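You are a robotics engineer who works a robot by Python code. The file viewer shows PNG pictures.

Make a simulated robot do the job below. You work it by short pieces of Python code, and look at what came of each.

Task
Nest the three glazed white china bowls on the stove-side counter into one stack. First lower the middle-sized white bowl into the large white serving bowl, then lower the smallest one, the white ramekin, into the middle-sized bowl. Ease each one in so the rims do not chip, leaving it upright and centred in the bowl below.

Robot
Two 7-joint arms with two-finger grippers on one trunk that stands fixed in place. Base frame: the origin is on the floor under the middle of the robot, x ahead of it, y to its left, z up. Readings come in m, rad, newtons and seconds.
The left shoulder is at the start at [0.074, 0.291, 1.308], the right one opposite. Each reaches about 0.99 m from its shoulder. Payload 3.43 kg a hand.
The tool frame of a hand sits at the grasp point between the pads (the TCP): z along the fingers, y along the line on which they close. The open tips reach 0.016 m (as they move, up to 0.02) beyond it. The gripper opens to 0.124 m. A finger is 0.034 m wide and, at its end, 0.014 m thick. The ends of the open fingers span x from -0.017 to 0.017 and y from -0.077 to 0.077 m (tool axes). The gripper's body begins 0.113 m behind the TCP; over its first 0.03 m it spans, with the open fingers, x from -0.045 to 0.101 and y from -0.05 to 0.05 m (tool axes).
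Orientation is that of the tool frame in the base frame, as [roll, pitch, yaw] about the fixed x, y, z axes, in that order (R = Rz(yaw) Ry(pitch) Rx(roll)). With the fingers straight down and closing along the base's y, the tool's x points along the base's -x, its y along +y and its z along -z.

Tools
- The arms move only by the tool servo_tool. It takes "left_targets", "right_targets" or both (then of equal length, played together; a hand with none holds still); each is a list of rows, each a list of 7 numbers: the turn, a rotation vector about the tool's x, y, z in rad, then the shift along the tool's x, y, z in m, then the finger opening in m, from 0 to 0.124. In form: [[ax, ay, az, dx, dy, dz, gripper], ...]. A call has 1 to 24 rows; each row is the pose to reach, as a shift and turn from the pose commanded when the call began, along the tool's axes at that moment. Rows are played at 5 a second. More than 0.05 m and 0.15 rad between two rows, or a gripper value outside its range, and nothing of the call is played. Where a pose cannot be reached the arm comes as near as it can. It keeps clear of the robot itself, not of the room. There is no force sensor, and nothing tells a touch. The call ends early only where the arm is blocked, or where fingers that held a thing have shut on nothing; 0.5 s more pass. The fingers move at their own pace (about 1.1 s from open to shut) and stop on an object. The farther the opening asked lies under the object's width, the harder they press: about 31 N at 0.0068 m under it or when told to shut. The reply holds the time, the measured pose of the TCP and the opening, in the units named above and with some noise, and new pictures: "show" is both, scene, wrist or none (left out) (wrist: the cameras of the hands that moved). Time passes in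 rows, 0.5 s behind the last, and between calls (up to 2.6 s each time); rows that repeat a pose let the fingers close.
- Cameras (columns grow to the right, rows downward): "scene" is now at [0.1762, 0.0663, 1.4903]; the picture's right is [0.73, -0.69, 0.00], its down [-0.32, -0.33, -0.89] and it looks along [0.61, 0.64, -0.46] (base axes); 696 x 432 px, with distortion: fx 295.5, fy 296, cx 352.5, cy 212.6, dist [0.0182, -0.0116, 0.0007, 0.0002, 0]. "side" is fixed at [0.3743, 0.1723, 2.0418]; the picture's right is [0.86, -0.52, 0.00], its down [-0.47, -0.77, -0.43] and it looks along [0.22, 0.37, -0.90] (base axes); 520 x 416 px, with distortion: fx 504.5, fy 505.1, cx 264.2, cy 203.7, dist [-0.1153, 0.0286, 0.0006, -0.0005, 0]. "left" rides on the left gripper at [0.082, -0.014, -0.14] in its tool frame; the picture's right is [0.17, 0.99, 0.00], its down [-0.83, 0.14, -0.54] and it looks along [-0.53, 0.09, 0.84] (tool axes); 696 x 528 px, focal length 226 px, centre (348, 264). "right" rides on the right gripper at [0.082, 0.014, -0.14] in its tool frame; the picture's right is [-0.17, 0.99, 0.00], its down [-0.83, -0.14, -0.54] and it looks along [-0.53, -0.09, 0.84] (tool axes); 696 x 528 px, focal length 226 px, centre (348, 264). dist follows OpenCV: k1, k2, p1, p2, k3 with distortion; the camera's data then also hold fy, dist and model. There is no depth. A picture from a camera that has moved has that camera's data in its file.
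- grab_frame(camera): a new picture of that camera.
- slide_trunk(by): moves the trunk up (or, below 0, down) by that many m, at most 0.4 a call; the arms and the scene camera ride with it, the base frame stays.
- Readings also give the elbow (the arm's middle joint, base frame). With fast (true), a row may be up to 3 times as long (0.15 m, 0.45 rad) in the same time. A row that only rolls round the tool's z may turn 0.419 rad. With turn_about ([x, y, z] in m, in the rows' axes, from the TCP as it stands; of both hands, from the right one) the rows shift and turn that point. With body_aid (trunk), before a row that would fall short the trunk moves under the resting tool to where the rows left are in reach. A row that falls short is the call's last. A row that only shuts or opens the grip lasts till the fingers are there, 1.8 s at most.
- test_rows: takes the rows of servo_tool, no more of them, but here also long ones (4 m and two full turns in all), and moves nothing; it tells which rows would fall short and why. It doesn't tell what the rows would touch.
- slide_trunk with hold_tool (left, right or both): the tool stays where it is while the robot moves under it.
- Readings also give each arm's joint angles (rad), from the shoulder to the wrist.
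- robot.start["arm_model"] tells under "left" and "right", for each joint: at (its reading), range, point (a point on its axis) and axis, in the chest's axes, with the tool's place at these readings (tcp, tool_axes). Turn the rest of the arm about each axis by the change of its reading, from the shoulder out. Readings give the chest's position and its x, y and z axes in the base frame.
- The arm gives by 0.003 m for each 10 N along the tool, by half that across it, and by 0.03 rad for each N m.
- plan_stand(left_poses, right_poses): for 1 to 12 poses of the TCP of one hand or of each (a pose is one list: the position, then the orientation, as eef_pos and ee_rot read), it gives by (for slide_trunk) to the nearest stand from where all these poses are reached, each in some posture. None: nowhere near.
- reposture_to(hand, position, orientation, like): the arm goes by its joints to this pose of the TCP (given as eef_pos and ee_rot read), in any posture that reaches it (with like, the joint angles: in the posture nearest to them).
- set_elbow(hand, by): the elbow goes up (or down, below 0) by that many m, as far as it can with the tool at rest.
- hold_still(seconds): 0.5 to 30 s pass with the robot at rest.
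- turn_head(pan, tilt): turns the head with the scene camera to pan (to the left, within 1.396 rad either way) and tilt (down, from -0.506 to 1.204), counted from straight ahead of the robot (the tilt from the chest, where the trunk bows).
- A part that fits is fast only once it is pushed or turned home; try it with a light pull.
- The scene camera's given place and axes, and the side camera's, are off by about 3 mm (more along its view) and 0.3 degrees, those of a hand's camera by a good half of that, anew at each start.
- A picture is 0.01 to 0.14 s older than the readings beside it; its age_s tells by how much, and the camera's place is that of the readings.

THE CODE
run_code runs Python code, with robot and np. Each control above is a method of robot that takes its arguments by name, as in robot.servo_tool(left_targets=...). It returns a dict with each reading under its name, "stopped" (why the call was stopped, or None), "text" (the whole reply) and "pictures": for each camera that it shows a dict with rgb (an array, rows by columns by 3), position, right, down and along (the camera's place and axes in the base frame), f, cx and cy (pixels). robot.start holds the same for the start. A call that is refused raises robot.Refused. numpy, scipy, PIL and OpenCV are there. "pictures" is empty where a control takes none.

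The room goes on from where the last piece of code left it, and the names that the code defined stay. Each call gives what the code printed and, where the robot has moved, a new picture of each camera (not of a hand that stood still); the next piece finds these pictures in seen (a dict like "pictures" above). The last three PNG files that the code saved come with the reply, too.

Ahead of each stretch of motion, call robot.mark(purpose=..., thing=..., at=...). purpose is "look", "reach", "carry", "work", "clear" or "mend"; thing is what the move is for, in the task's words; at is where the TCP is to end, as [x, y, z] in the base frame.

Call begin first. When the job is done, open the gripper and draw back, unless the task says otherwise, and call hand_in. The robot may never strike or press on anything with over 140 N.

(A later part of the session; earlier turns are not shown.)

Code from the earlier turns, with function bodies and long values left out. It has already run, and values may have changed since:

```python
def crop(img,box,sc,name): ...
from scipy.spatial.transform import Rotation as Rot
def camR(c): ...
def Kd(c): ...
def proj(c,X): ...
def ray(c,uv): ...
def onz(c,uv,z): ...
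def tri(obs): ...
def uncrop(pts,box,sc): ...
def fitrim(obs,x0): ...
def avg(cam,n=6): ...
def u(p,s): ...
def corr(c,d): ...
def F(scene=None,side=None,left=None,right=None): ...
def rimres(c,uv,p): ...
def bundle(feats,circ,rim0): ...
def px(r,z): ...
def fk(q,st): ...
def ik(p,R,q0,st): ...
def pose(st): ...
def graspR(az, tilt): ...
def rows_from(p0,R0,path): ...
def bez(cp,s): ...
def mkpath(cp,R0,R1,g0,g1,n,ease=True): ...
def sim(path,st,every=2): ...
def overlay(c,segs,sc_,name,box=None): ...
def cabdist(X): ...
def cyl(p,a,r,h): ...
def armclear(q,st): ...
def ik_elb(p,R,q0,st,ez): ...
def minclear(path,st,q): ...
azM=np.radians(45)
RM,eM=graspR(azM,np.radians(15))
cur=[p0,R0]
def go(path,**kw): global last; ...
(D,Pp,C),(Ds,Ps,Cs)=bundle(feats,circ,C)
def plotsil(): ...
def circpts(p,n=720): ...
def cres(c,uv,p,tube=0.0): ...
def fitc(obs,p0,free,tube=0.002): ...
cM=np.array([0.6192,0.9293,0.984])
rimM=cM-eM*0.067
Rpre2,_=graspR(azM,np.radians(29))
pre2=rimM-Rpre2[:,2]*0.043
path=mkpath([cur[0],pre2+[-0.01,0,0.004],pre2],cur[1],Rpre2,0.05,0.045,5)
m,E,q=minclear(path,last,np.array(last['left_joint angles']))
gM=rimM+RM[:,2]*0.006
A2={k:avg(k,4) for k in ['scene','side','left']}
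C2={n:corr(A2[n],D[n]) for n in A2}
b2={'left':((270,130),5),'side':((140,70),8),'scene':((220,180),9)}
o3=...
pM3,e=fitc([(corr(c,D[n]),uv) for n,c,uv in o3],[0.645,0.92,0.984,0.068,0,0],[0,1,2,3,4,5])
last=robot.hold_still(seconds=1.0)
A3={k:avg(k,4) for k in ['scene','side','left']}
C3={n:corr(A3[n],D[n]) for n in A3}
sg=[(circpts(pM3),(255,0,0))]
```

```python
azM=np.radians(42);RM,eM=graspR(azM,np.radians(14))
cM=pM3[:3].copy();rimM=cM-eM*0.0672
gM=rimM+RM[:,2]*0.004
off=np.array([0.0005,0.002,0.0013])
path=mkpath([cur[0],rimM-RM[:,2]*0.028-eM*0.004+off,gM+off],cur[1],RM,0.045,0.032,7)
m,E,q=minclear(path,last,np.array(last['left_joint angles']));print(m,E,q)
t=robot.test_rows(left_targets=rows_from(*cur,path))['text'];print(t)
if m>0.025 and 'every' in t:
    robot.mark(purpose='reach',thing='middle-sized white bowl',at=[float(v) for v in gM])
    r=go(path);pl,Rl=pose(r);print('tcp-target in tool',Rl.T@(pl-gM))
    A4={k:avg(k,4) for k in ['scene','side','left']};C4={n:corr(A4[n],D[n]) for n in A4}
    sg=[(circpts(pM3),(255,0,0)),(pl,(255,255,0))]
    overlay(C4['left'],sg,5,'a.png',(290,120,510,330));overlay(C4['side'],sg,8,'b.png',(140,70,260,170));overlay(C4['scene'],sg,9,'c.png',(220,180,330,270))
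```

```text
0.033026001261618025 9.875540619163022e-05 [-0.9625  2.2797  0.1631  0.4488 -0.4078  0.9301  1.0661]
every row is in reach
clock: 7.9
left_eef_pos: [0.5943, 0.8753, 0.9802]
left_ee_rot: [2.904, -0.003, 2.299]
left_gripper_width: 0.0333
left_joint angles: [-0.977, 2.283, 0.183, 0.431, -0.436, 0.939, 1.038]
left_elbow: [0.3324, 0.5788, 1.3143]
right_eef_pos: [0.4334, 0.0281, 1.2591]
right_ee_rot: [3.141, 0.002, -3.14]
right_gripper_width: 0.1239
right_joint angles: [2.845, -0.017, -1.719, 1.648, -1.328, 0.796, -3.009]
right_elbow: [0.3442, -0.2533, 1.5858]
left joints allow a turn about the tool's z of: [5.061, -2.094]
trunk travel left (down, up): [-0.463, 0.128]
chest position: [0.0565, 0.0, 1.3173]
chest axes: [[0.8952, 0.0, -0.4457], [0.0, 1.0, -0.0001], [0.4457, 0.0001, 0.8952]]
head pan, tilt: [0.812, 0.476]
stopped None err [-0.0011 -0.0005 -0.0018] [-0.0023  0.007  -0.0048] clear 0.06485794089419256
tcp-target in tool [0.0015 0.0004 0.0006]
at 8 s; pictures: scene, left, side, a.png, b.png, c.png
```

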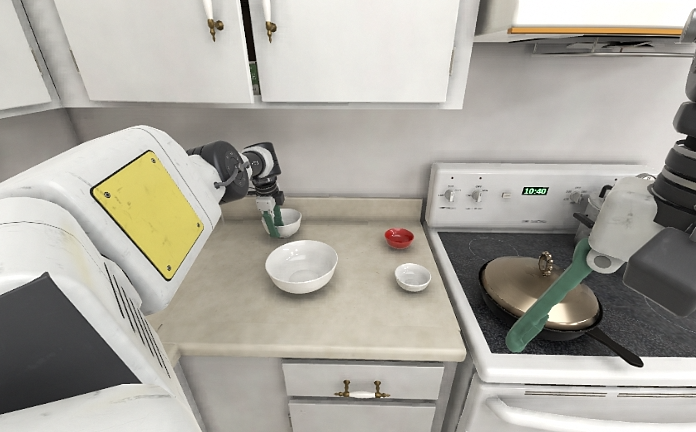

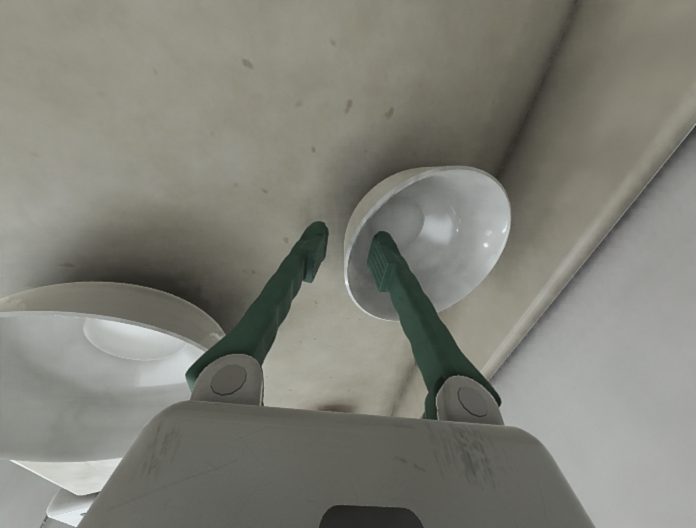

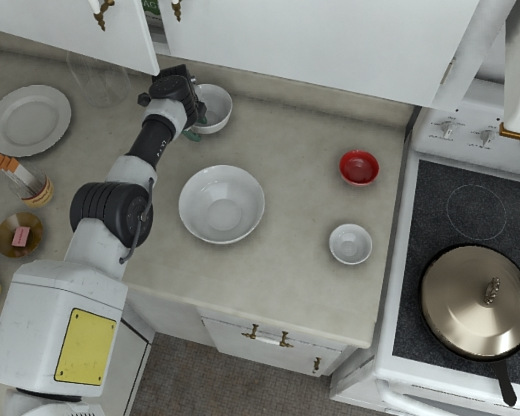

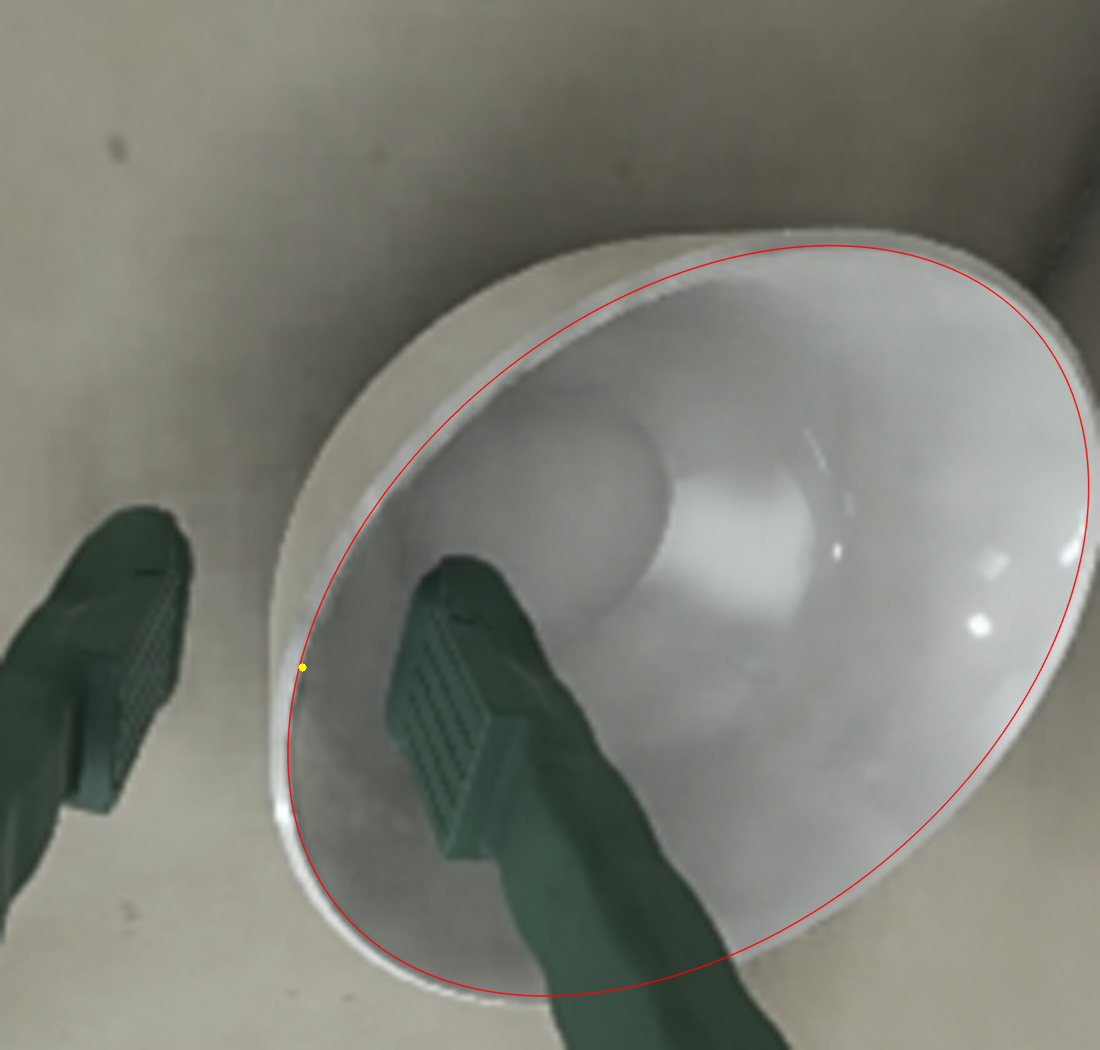

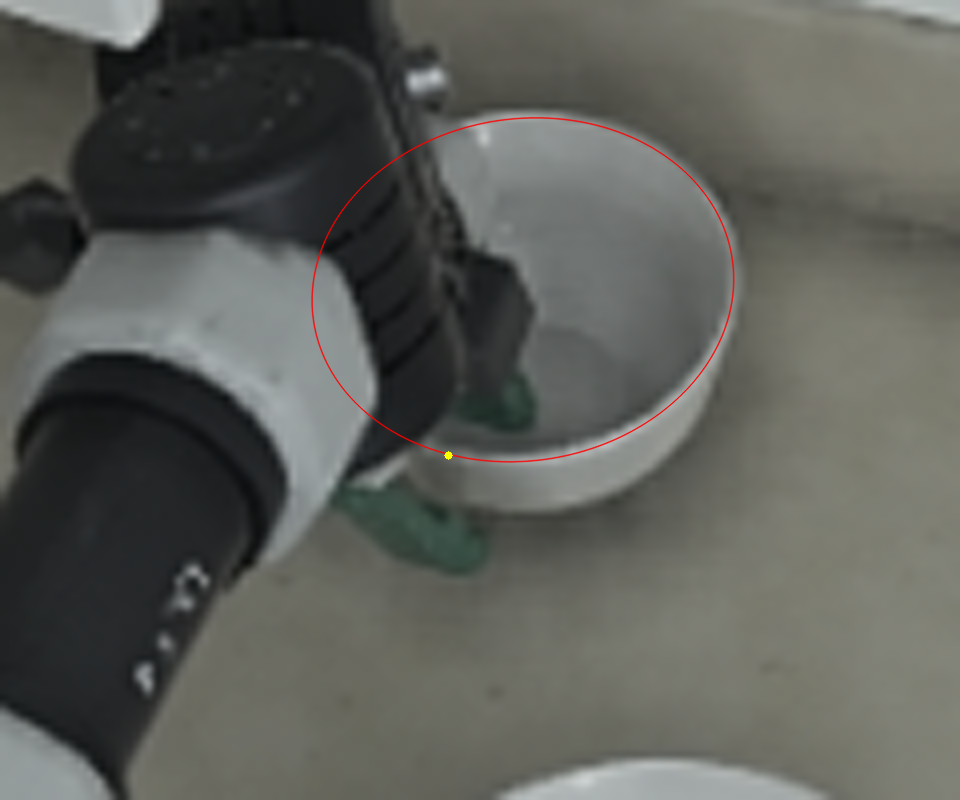

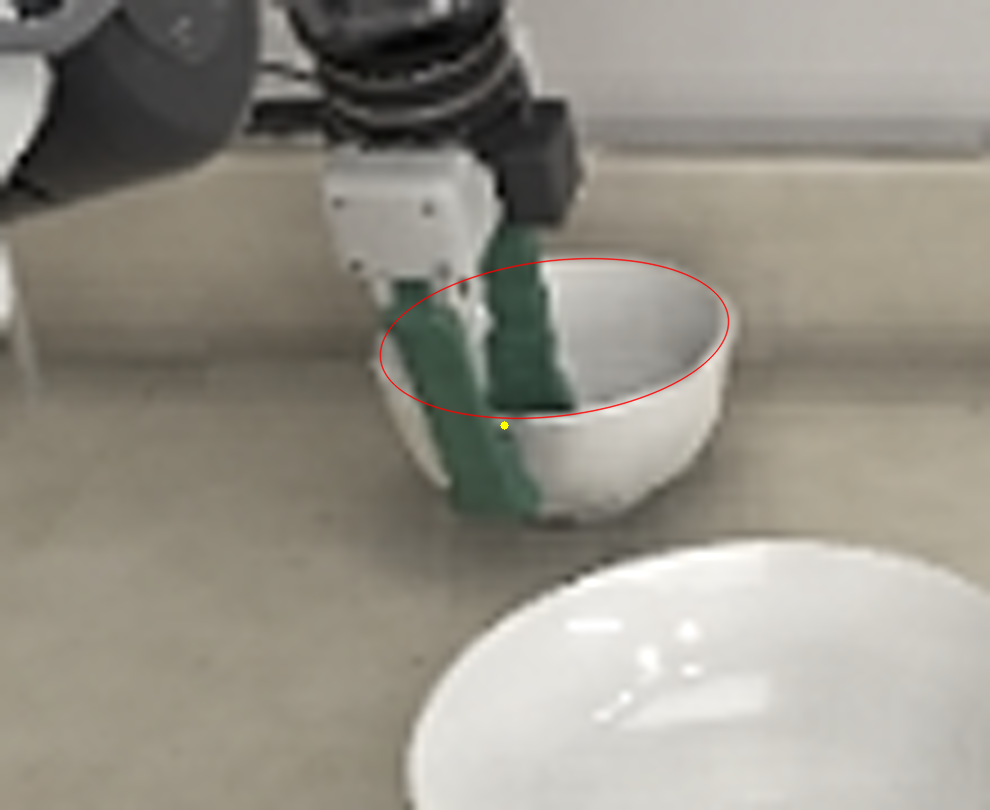

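```python
r=go([(cur[0],cur[1],0.016),(cur[0],cur[1],0.0)])
pl,Rl=pose(r)
A5={k:avg(k,4) for k in ['scene','side','left']};C5={n:corr(A5[n],D[n]) for n in A5}
sg=[(circpts(pM3),(255,0,0)),(pl,(255,255,0))]
overlay(C5['left'],sg,5,'a.png',(290,120,530,330));overlay(C5['side'],sg,8,'b.png',(140,70,260,170));crop(A4['left']['rgb'],(0,260,250,480),5,'c.png')
```

```text
clock: 9.3
left_eef_pos: [0.5942, 0.8753, 0.9803]
left_ee_rot: [2.904, -0.002, 2.304]
left_gripper_width: 0.0063
left_joint angles: [-0.977, 2.283, 0.183, 0.431, -0.435, 0.937, 1.04]
left_elbow: [0.3324, 0.5788, 1.3143]
right_eef_pos: [0.4329, 0.0281, 1.2592]
right_ee_rot: [3.141, 0.0, -3.14]
right_gripper_width: 0.1239
right_joint angles: [2.845, -0.017, -1.719, 1.648, -1.328, 0.796, -3.009]
right_elbow: [0.3437, -0.2512, 1.5834]
left joints allow a turn about the tool's z of: [5.061, -2.094]
trunk travel left (down, up): [-0.463, 0.128]
chest position: [0.056, 0.0, 1.3174]
chest axes: [[0.8953, -0.0001, -0.4454], [0.0, 1.0, -0.0001], [0.4454, 0.0001, 0.8953]]
head pan, tilt: [0.812, 0.476]
stopped None err [-0.0012 -0.0005 -0.0017] [-0.003   0.0064  0.0002] clear 0.06464607214102244
at 9 s; pictures: scene, left, side, a.png, b.png, c.png
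```

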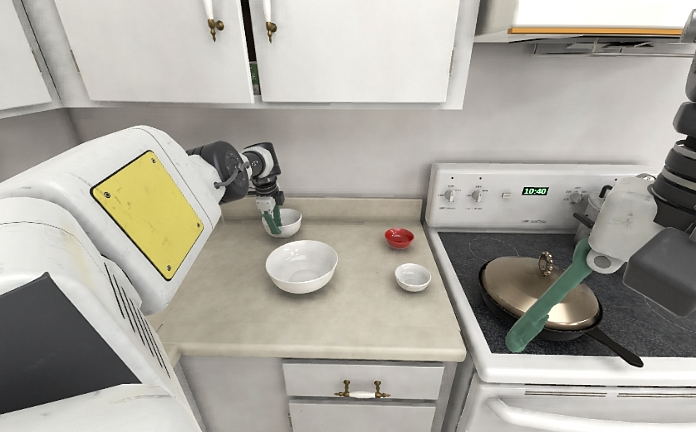

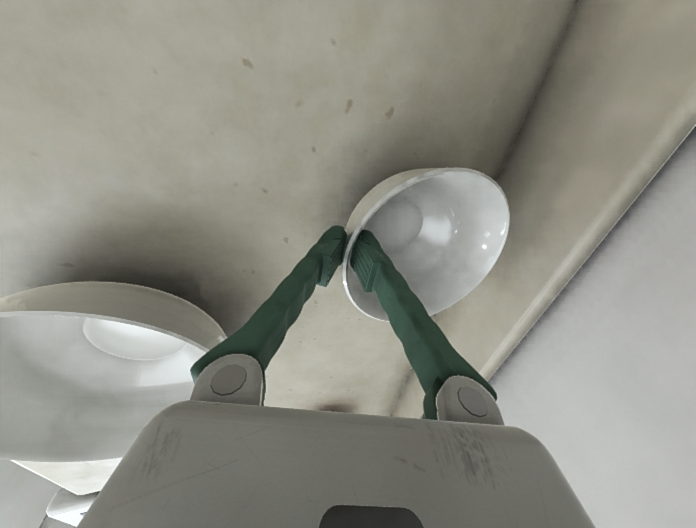

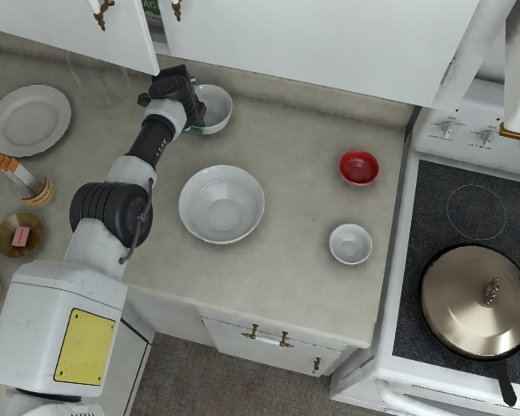

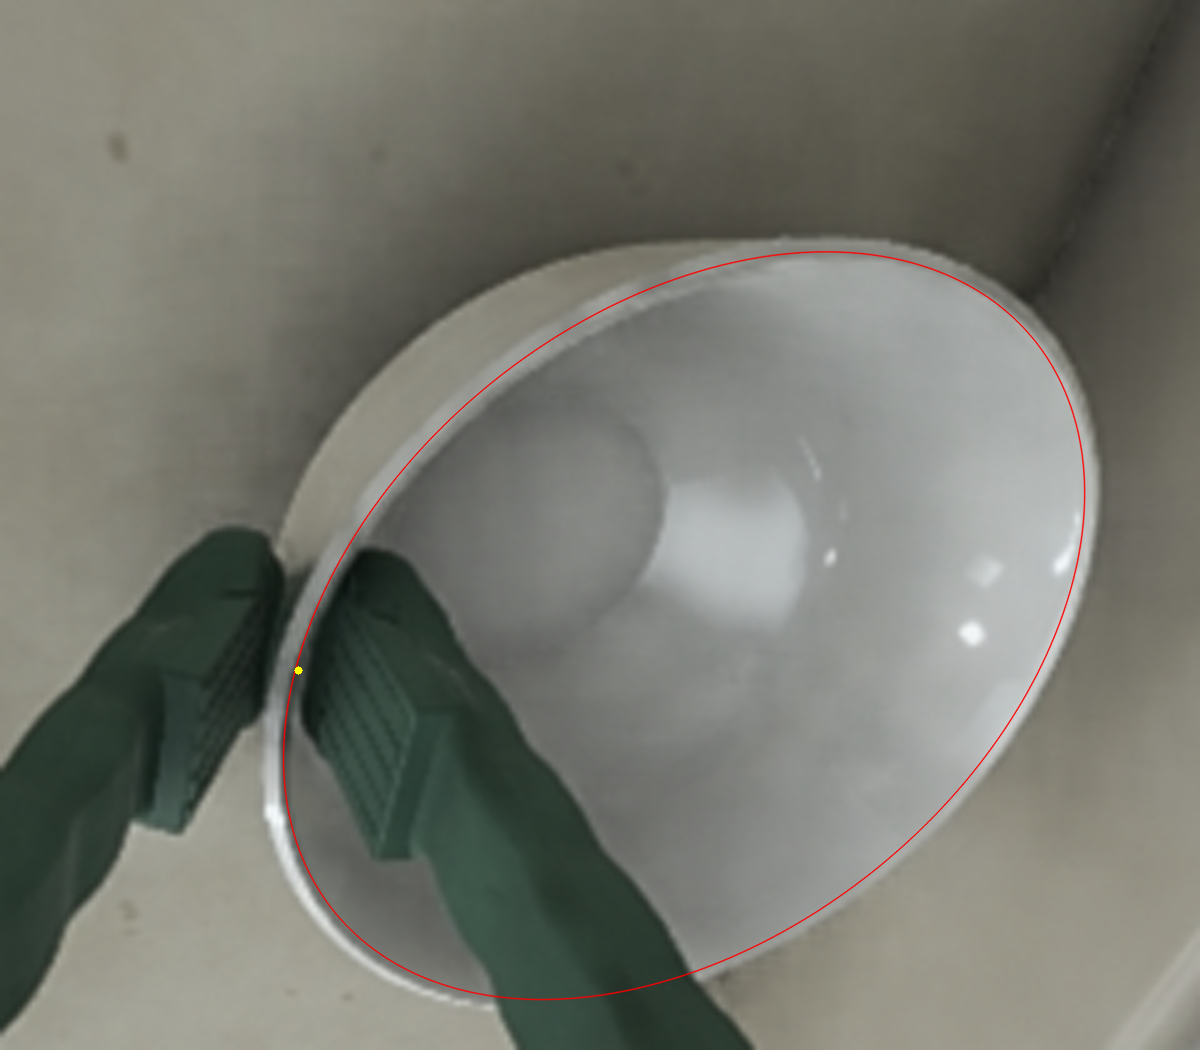

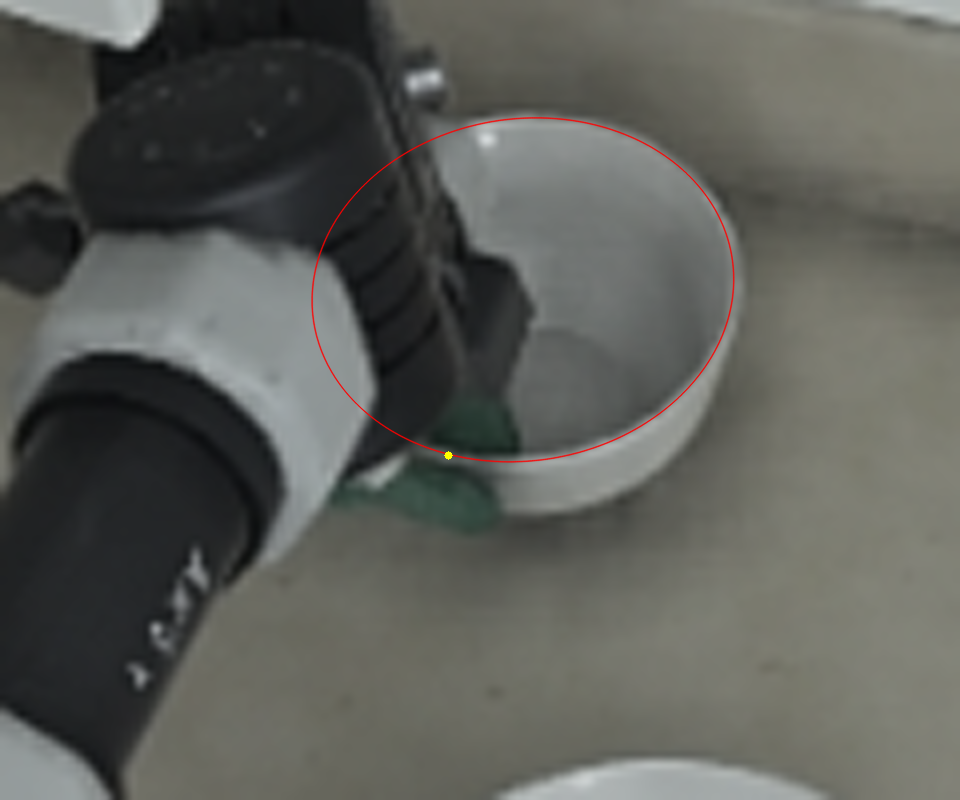

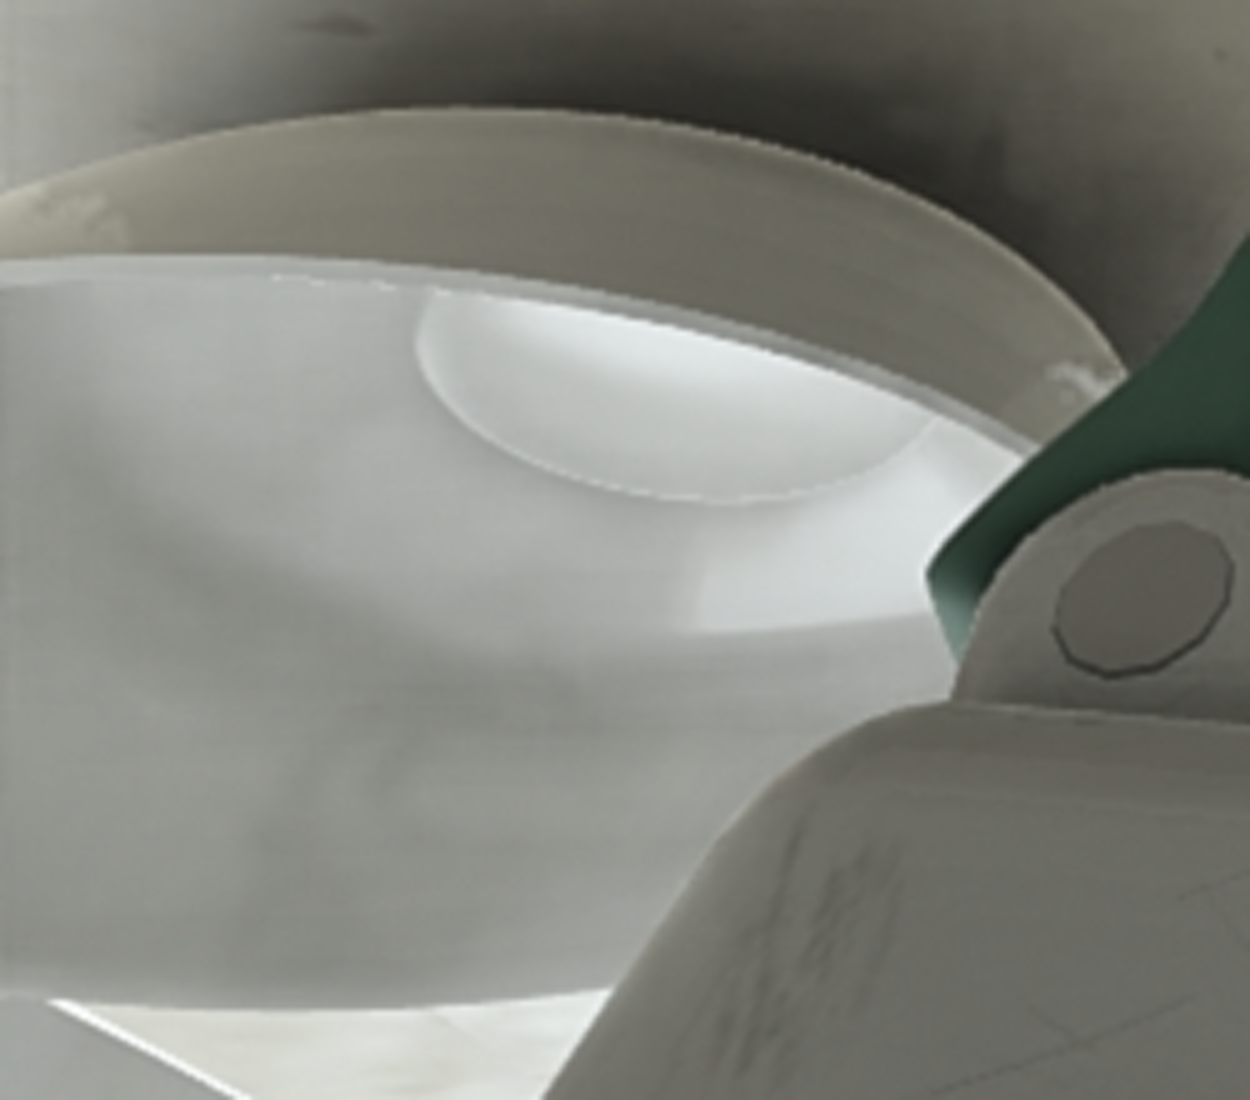

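```python
pG,RG=pose(last)
cL=np.array([0.5455,0.6515,0.990])
robot.mark(purpose='carry',thing='middle-sized white bowl',at=[float(v) for v in np.r_[cL[:2],0.988]-eM*0.066])
a=cur[0].copy()
path=mkpath([a,a+[0,0,0.026],a+[0,0,0.03]-eM*0.012],cur[1],cur[1],0,0,5)
print(minclear(path,last,np.array(last['left_joint angles'])))
r=go(path);pl,Rl=pose(r)
A6={k:avg(k,4) for k in ['scene','side','left']};C6={n:corr(A6[n],D[n]) for n in A6}
sg=[((circpts(pM3)-pG)@RG@Rl.T+pl,(255,0,0)),(pl,(255,255,0))]
overlay(C6['left'],sg,5,'a.png',(290,120,530,330));overlay(C6['side'],sg,8,'b.png',(140,70,260,170));overlay(C6['scene'],sg,9,'c.png',(220,180,330,270))
```

```text
(np.float64(0.0266892213089218), np.float64(3.592618712872035e-05), array([-0.7825,  2.2592,  0.141 ,  0.6086, -0.551 ,  0.8461,  0.9542]))
clock: 10.7
left_eef_pos: [0.5859, 0.8662, 1.0115]
left_ee_rot: [2.904, -0.004, 2.304]
left_gripper_width: 0.0063
left_joint angles: [-0.78, 2.262, 0.14, 0.613, -0.559, 0.846, 0.949]
left_elbow: [0.3211, 0.5843, 1.3579]
right_eef_pos: [0.4329, 0.0282, 1.2592]
right_ee_rot: [3.141, 0.0, -3.14]
right_gripper_width: 0.1239
right_joint angles: [2.845, -0.017, -1.719, 1.646, -1.328, 0.796, -3.009]
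right_elbow: [0.3437, -0.2512, 1.5834]
left joints allow a turn about the tool's z of: [5.236, -2.443]
trunk travel left (down, up): [-0.463, 0.128]
chest position: [0.0561, 0.0002, 1.3174]
chest axes: [[0.8953, -0.0001, -0.4454], [0.0, 1.0, -0.0002], [0.4454, 0.0002, 0.8953]]
head pan, tilt: [0.812, 0.476]
stopped None err [-0.0006 -0.0016 -0.0005] [-0.0015  0.0077  0.0002] clear 0.02638425006343695
at 11 s; pictures: scene, left, side, a.png, b.png, c.png
```

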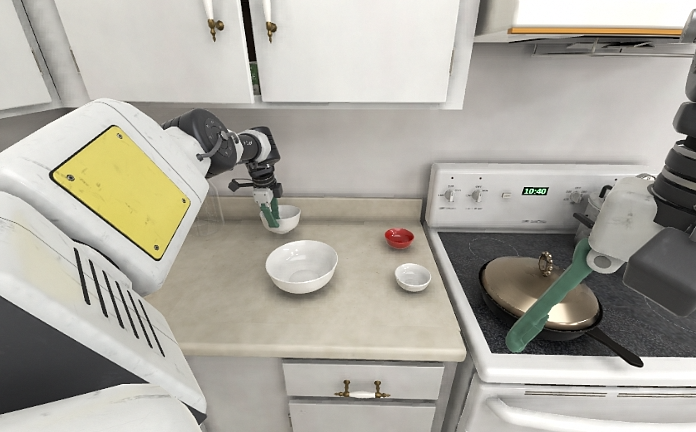

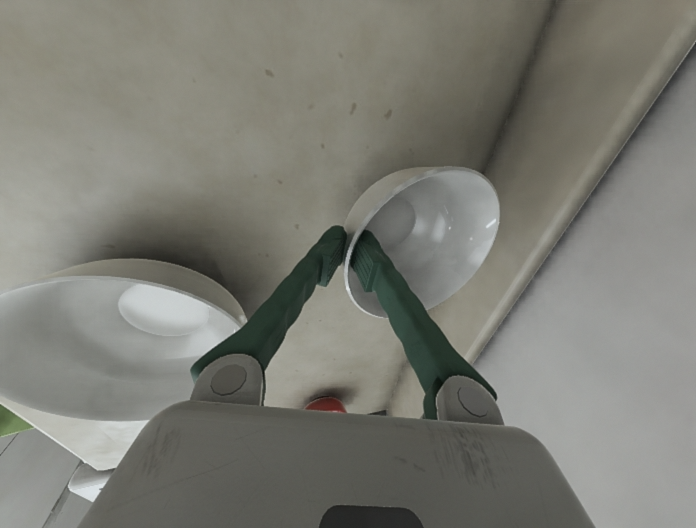

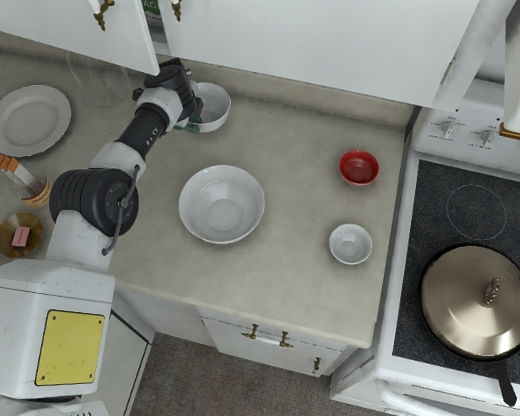

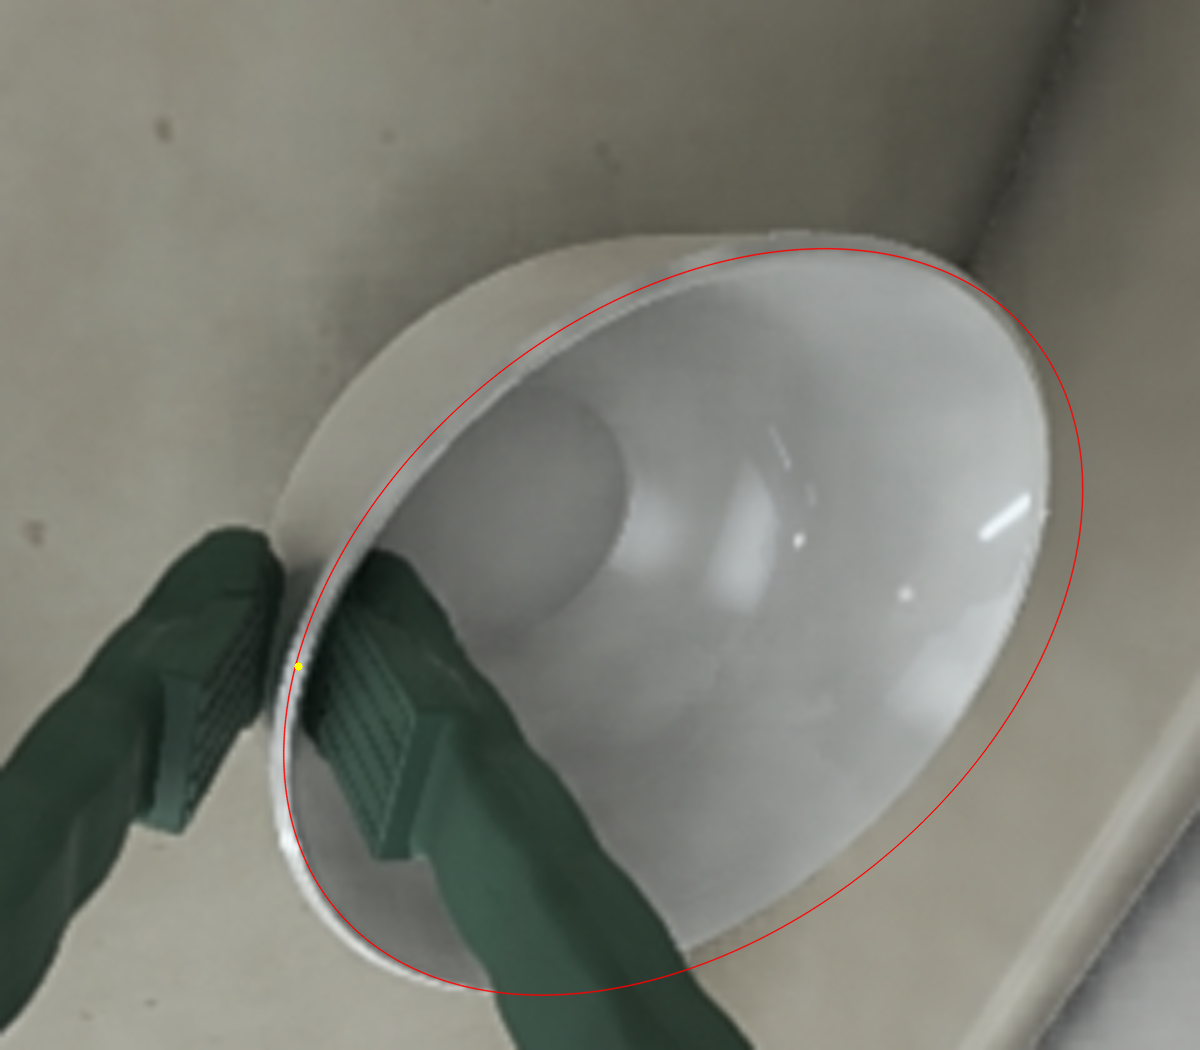

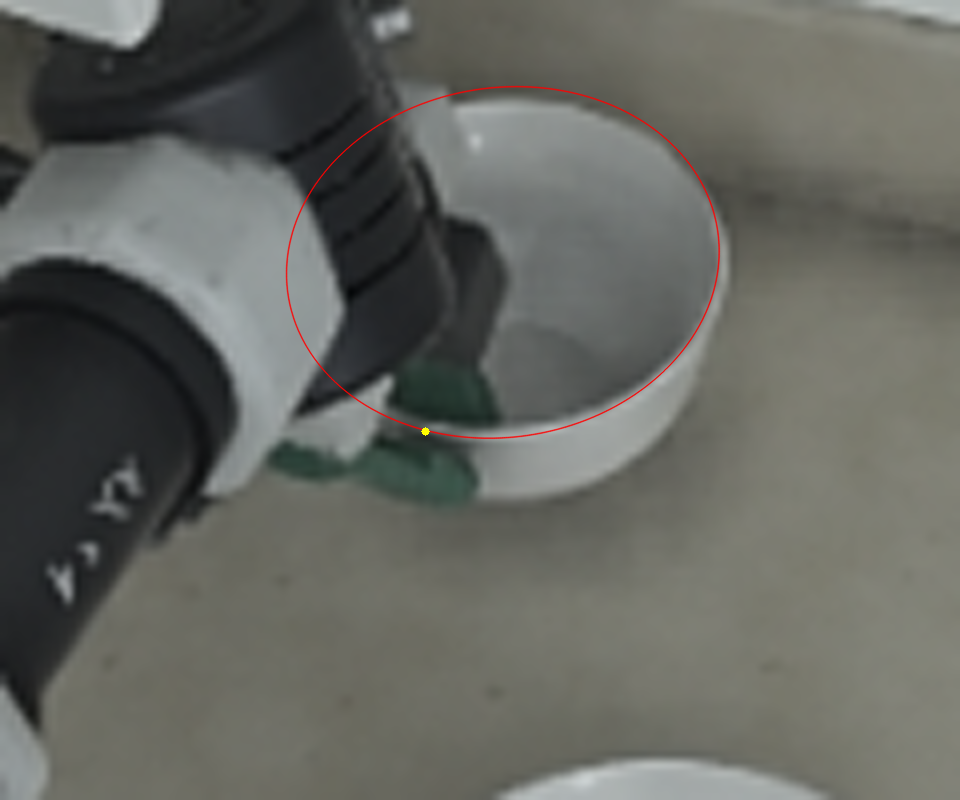

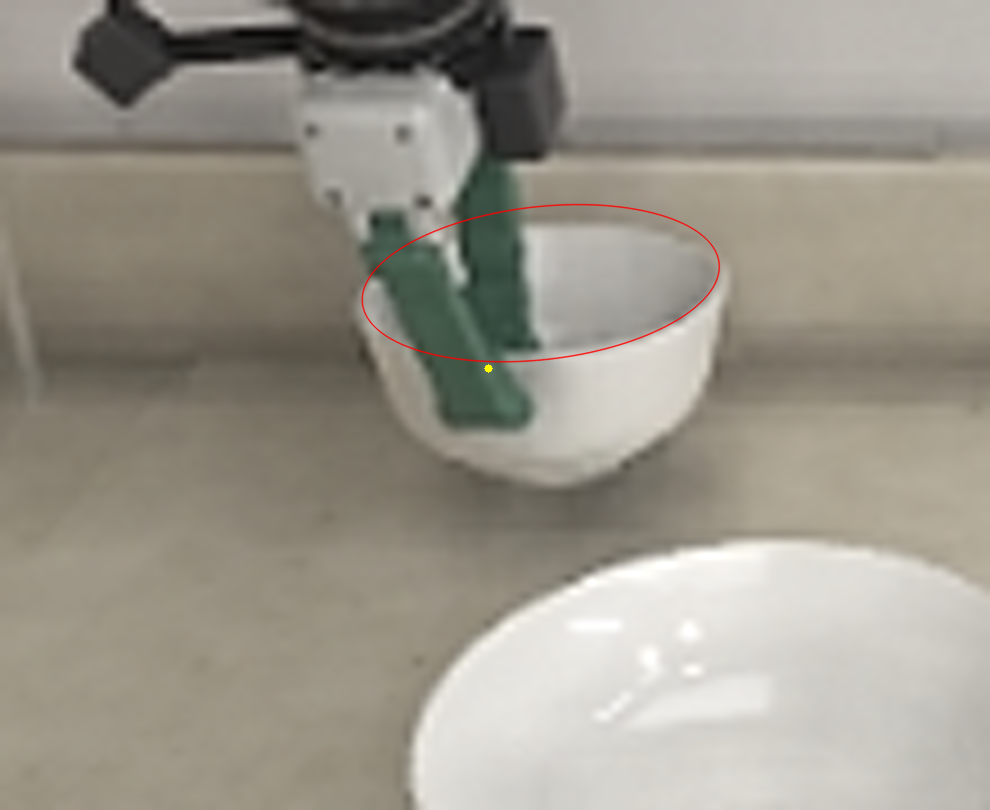

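```python
b6=((290,120),5)
o6=[(C6['left'],uncrop([(270,750),(290,620),(360,500),(460,390),(580,302),(700,252),(820,232),(930,252),(1005,315),(1045,420),(1047,520),(1010,650),(930,775),(820,878),(700,946),(470,991),(400,977),(325,925),(282,850)],*b6)),
(C6['side'],uncrop([(460,101),(530,98),(620,120),(695,180),(728,265),(700,340),(630,405),(530,436)],*b2['side'])),
(C6['scene'],uncrop([(540,225),(610,225),(690,243),(726,278),(690,318),(620,345),(550,356)],*b2['scene']))]
pM6,e=fitc(o6,np.r_[pl+eM*0.066,0.068,0,0],[0,1,2,4,5]);print(pM6,e,np.degrees(np.hypot(*pM6[4:])))
pM6b,e=fitc(o6[:1],np.r_[pl+eM*0.066,0.068,0,0],[0,1,2,4,5]);print(pM6b,e)
a=cur[0].copy()
R1,_=graspR(azM,np.radians(19))
end=np.r_[cL[:2],1.094]-eM*0.066
cp=[a,a+[-0.16,-0.10,-0.006],np.array([0.37,0.78,1.03]),np.array([0.40,0.68,1.13]),end]
path=mkpath(cp,cur[1],R1,0,0,20)
# lean the hand back early so that the bowl rides level
rv=Rot.from_matrix(cur[1].T@R1).as_rotvec()
path=[(p,cur[1]@Rot.from_rotvec(rv*min(1,(i+1)/4)).as_matrix(),0) for i,(p,R,g) in enumerate(path)]
q=np.array(last['left_joint angles'])
for p,R,g in path:
    q,e=ik(p,R,q,last);c=p+eM*0.067
    print(p.round(3),'cab %.3f'%armclear(q,last),'dL %.3f'%np.linalg.norm(c[:2]-cL[:2]),'foot %.3f'%(p[2]-0.067),'e %.4f'%e,q.round(2))
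```

```text
[ 0.6356  0.908   1.0126  0.068  -0.0537  0.0624] 0.51 4.715507326657434
[ 0.6358  0.9079  1.0123  0.068  -0.0478  0.0594] 0.57
[0.577 0.862 1.012] cab 0.023 dL 0.268 foot 0.945 e 0.0001 [-0.66  2.22  0.14  0.77 -0.59  0.71  0.93]
[0.564 0.854 1.011] cab 0.024 dL 0.257 foot 0.944 e 0.0001 [-0.55  2.17  0.11  0.92 -0.62  0.59  0.91]
[0.55  0.846 1.011] cab 0.027 dL 0.245 foot 0.944 e 0.0000 [-0.43  2.13  0.08  1.05 -0.65  0.48  0.9 ]
[0.533 0.836 1.011] cab 0.026 dL 0.233 foot 0.944 e 0.0000 [-0.3   2.08  0.03  1.19 -0.68  0.37  0.89]
[0.515 0.826 1.012] cab 0.028 dL 0.220 foot 0.945 e 0.0000 [-0.18  2.04 -0.03  1.29 -0.71  0.3   0.89]
[0.496 0.815 1.014] cab 0.034 dL 0.209 foot 0.947 e 0.0000 [-0.05  2.01 -0.1   1.38 -0.74  0.24  0.88]
[0.475 0.804 1.017] cab 0.043 dL 0.198 foot 0.950 e 0.0000 [ 0.1   2.   -0.21  1.48 -0.77  0.19  0.89]
[0.455 0.791 1.022] cab 0.055 dL 0.189 foot 0.955 e 0.0000 [ 0.25  2.   -0.34  1.58 -0.77  0.16  0.91]
[0.436 0.777 1.03 ] cab 0.071 dL 0.181 foot 0.963 e 0.0000 [ 0.37  2.03 -0.45  1.68 -0.77  0.13  0.94]
[0.42  0.761 1.041] cab 0.086 dL 0.172 foot 0.974 e 0.0000 [ 0.46  2.07 -0.53  1.78 -0.76  0.12  0.98]
[0.412 0.742 1.055] cab 0.099 dL 0.159 foot 0.988 e 0.0000 [ 0.52  2.11 -0.55  1.86 -0.77  0.11  1.02]
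[0.411 0.722 1.07 ] cab 0.108 dL 0.143 foot 1.003 e 0.0000 [ 0.54  2.15 -0.53  1.92 -0.8   0.11  1.07]
[0.417 0.702 1.082] cab 0.110 dL 0.123 foot 1.015 e 0.0000 [ 0.52  2.17 -0.47  1.96 -0.83  0.11  1.13]
[0.427 0.682 1.092] cab 0.112 dL 0.102 foot 1.025 e 0.0000 [ 0.49  2.19 -0.4   1.99 -0.85  0.11  1.18]
[0.439 0.665 1.098] cab 0.118 dL 0.081 foot 1.031 e 0.0000 [ 0.44  2.2  -0.32  2.01 -0.86  0.12  1.24]
[0.452 0.649 1.101] cab 0.127 dL 0.061 foot 1.034 e 0.0000 [ 0.38  2.22 -0.25  2.02 -0.87  0.12  1.29]
[0.465 0.635 1.101] cab 0.129 dL 0.042 foot 1.034 e 0.0000 [ 0.31  2.24 -0.18  2.02 -0.87  0.12  1.33]
[0.477 0.623 1.1  ] cab 0.131 dL 0.025 foot 1.033 e 0.0000 [ 0.25  2.26 -0.13  2.01 -0.86  0.12  1.37]
[0.488 0.614 1.097] cab 0.133 dL 0.011 foot 1.030 e 0.0000 [ 0.2   2.27 -0.08  2.   -0.85  0.12  1.4 ]
[0.496 0.607 1.094] cab 0.135 dL 0.001 foot 1.027 e 0.0000 [ 0.16  2.28 -0.05  1.99 -0.85  0.12  1.42]
at 11 s; pictures: none, as the robot has not moved
```

```python
end=np.r_[cL[:2],1.088]-eM*0.066
cp=[a,a+[-0.17,-0.09,-0.02],np.array([0.33,0.79,1.04]),np.array([0.39,0.69,1.14]),end]
path=mkpath(cp,cur[1],R1,0,0,22)
path=[(p,cur[1]@Rot.from_rotvec(rv*min(1,(i+1)/3)).as_matrix(),0) for i,(p,R,g) in enumerate(path)]
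q=np.array(last['left_joint angles']);mc=9;mg=9
hM=[0,0.012,0.023,0.037,0.05,0.072];rM=[0.03,0.046,0.056,0.062,0.066,0.0705]
for p,R,g in path:
    q,e=ik(p,R,q,last);c=p+eM*0.067;d=np.linalg.norm(c[:2]-cL[:2])
    hh=np.linspace(0,0.072,30);gap=np.hypot(np.maximum(d-0.1-np.interp(hh,hM,rM),0),p[2]-0.067+hh-0.992).min()
    mc=min(mc,armclear(q,last));mg=min(mg,gap)
print(mc,mg)
t=robot.test_rows(left_targets=rows_from(*cur,path))['text'];print(t)
if mc>0.02 and mg>0.027 and 'every' in t:
    r=go(path);pl,Rl=pose(r)
    A7={k:avg(k,5) for k in ['scene','side','left']};C7={n:corr(A7[n],D[n]) for n in A7}
    B7={'left':((270,110,530,340),5),'side':((150,130,290,260),8),'scene':((245,195,355,305),9)}
    for k,n in zip(B7,'abc'):crop(A7[k]['rgb'],*B7[k],n+'.png')
```

```text
0.024040568650758452 0.029000000000000137
every row is in reach
clock: 15.5
left_eef_pos: [0.4944, 0.6062, 1.0862]
left_ee_rot: [2.815, 0.004, 2.306]
left_gripper_width: 0.0063
left_joint angles: [0.147, 2.182, 0.047, 1.984, -0.97, 0.08, 1.389]
left_elbow: [0.1728, 0.607, 1.5088]
right_eef_pos: [0.4333, 0.0279, 1.259]
right_ee_rot: [3.141, 0.002, -3.14]
right_gripper_width: 0.1239
right_joint angles: [2.845, -0.017, -1.719, 1.646, -1.328, 0.796, -3.009]
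right_elbow: [0.3422, -0.2516, 1.5834]
left joints allow a turn about the tool's z of: [4.538, -1.571]
trunk travel left (down, up): [-0.463, 0.128]
chest position: [0.0564, -0.0002, 1.3173]
chest axes: [[0.8952, 0.0, -0.4457], [0.0, 1.0, 0.0001], [0.4457, 0.0, 0.8952]]
head pan, tilt: [0.812, 0.476]
stopped None err [-0.0021 -0.0011 -0.0018] [-0.0063  0.001   0.0022] clear 0.13191241014676006
at 16 s; pictures: scene, left, side, a.png, b.png, c.png
```

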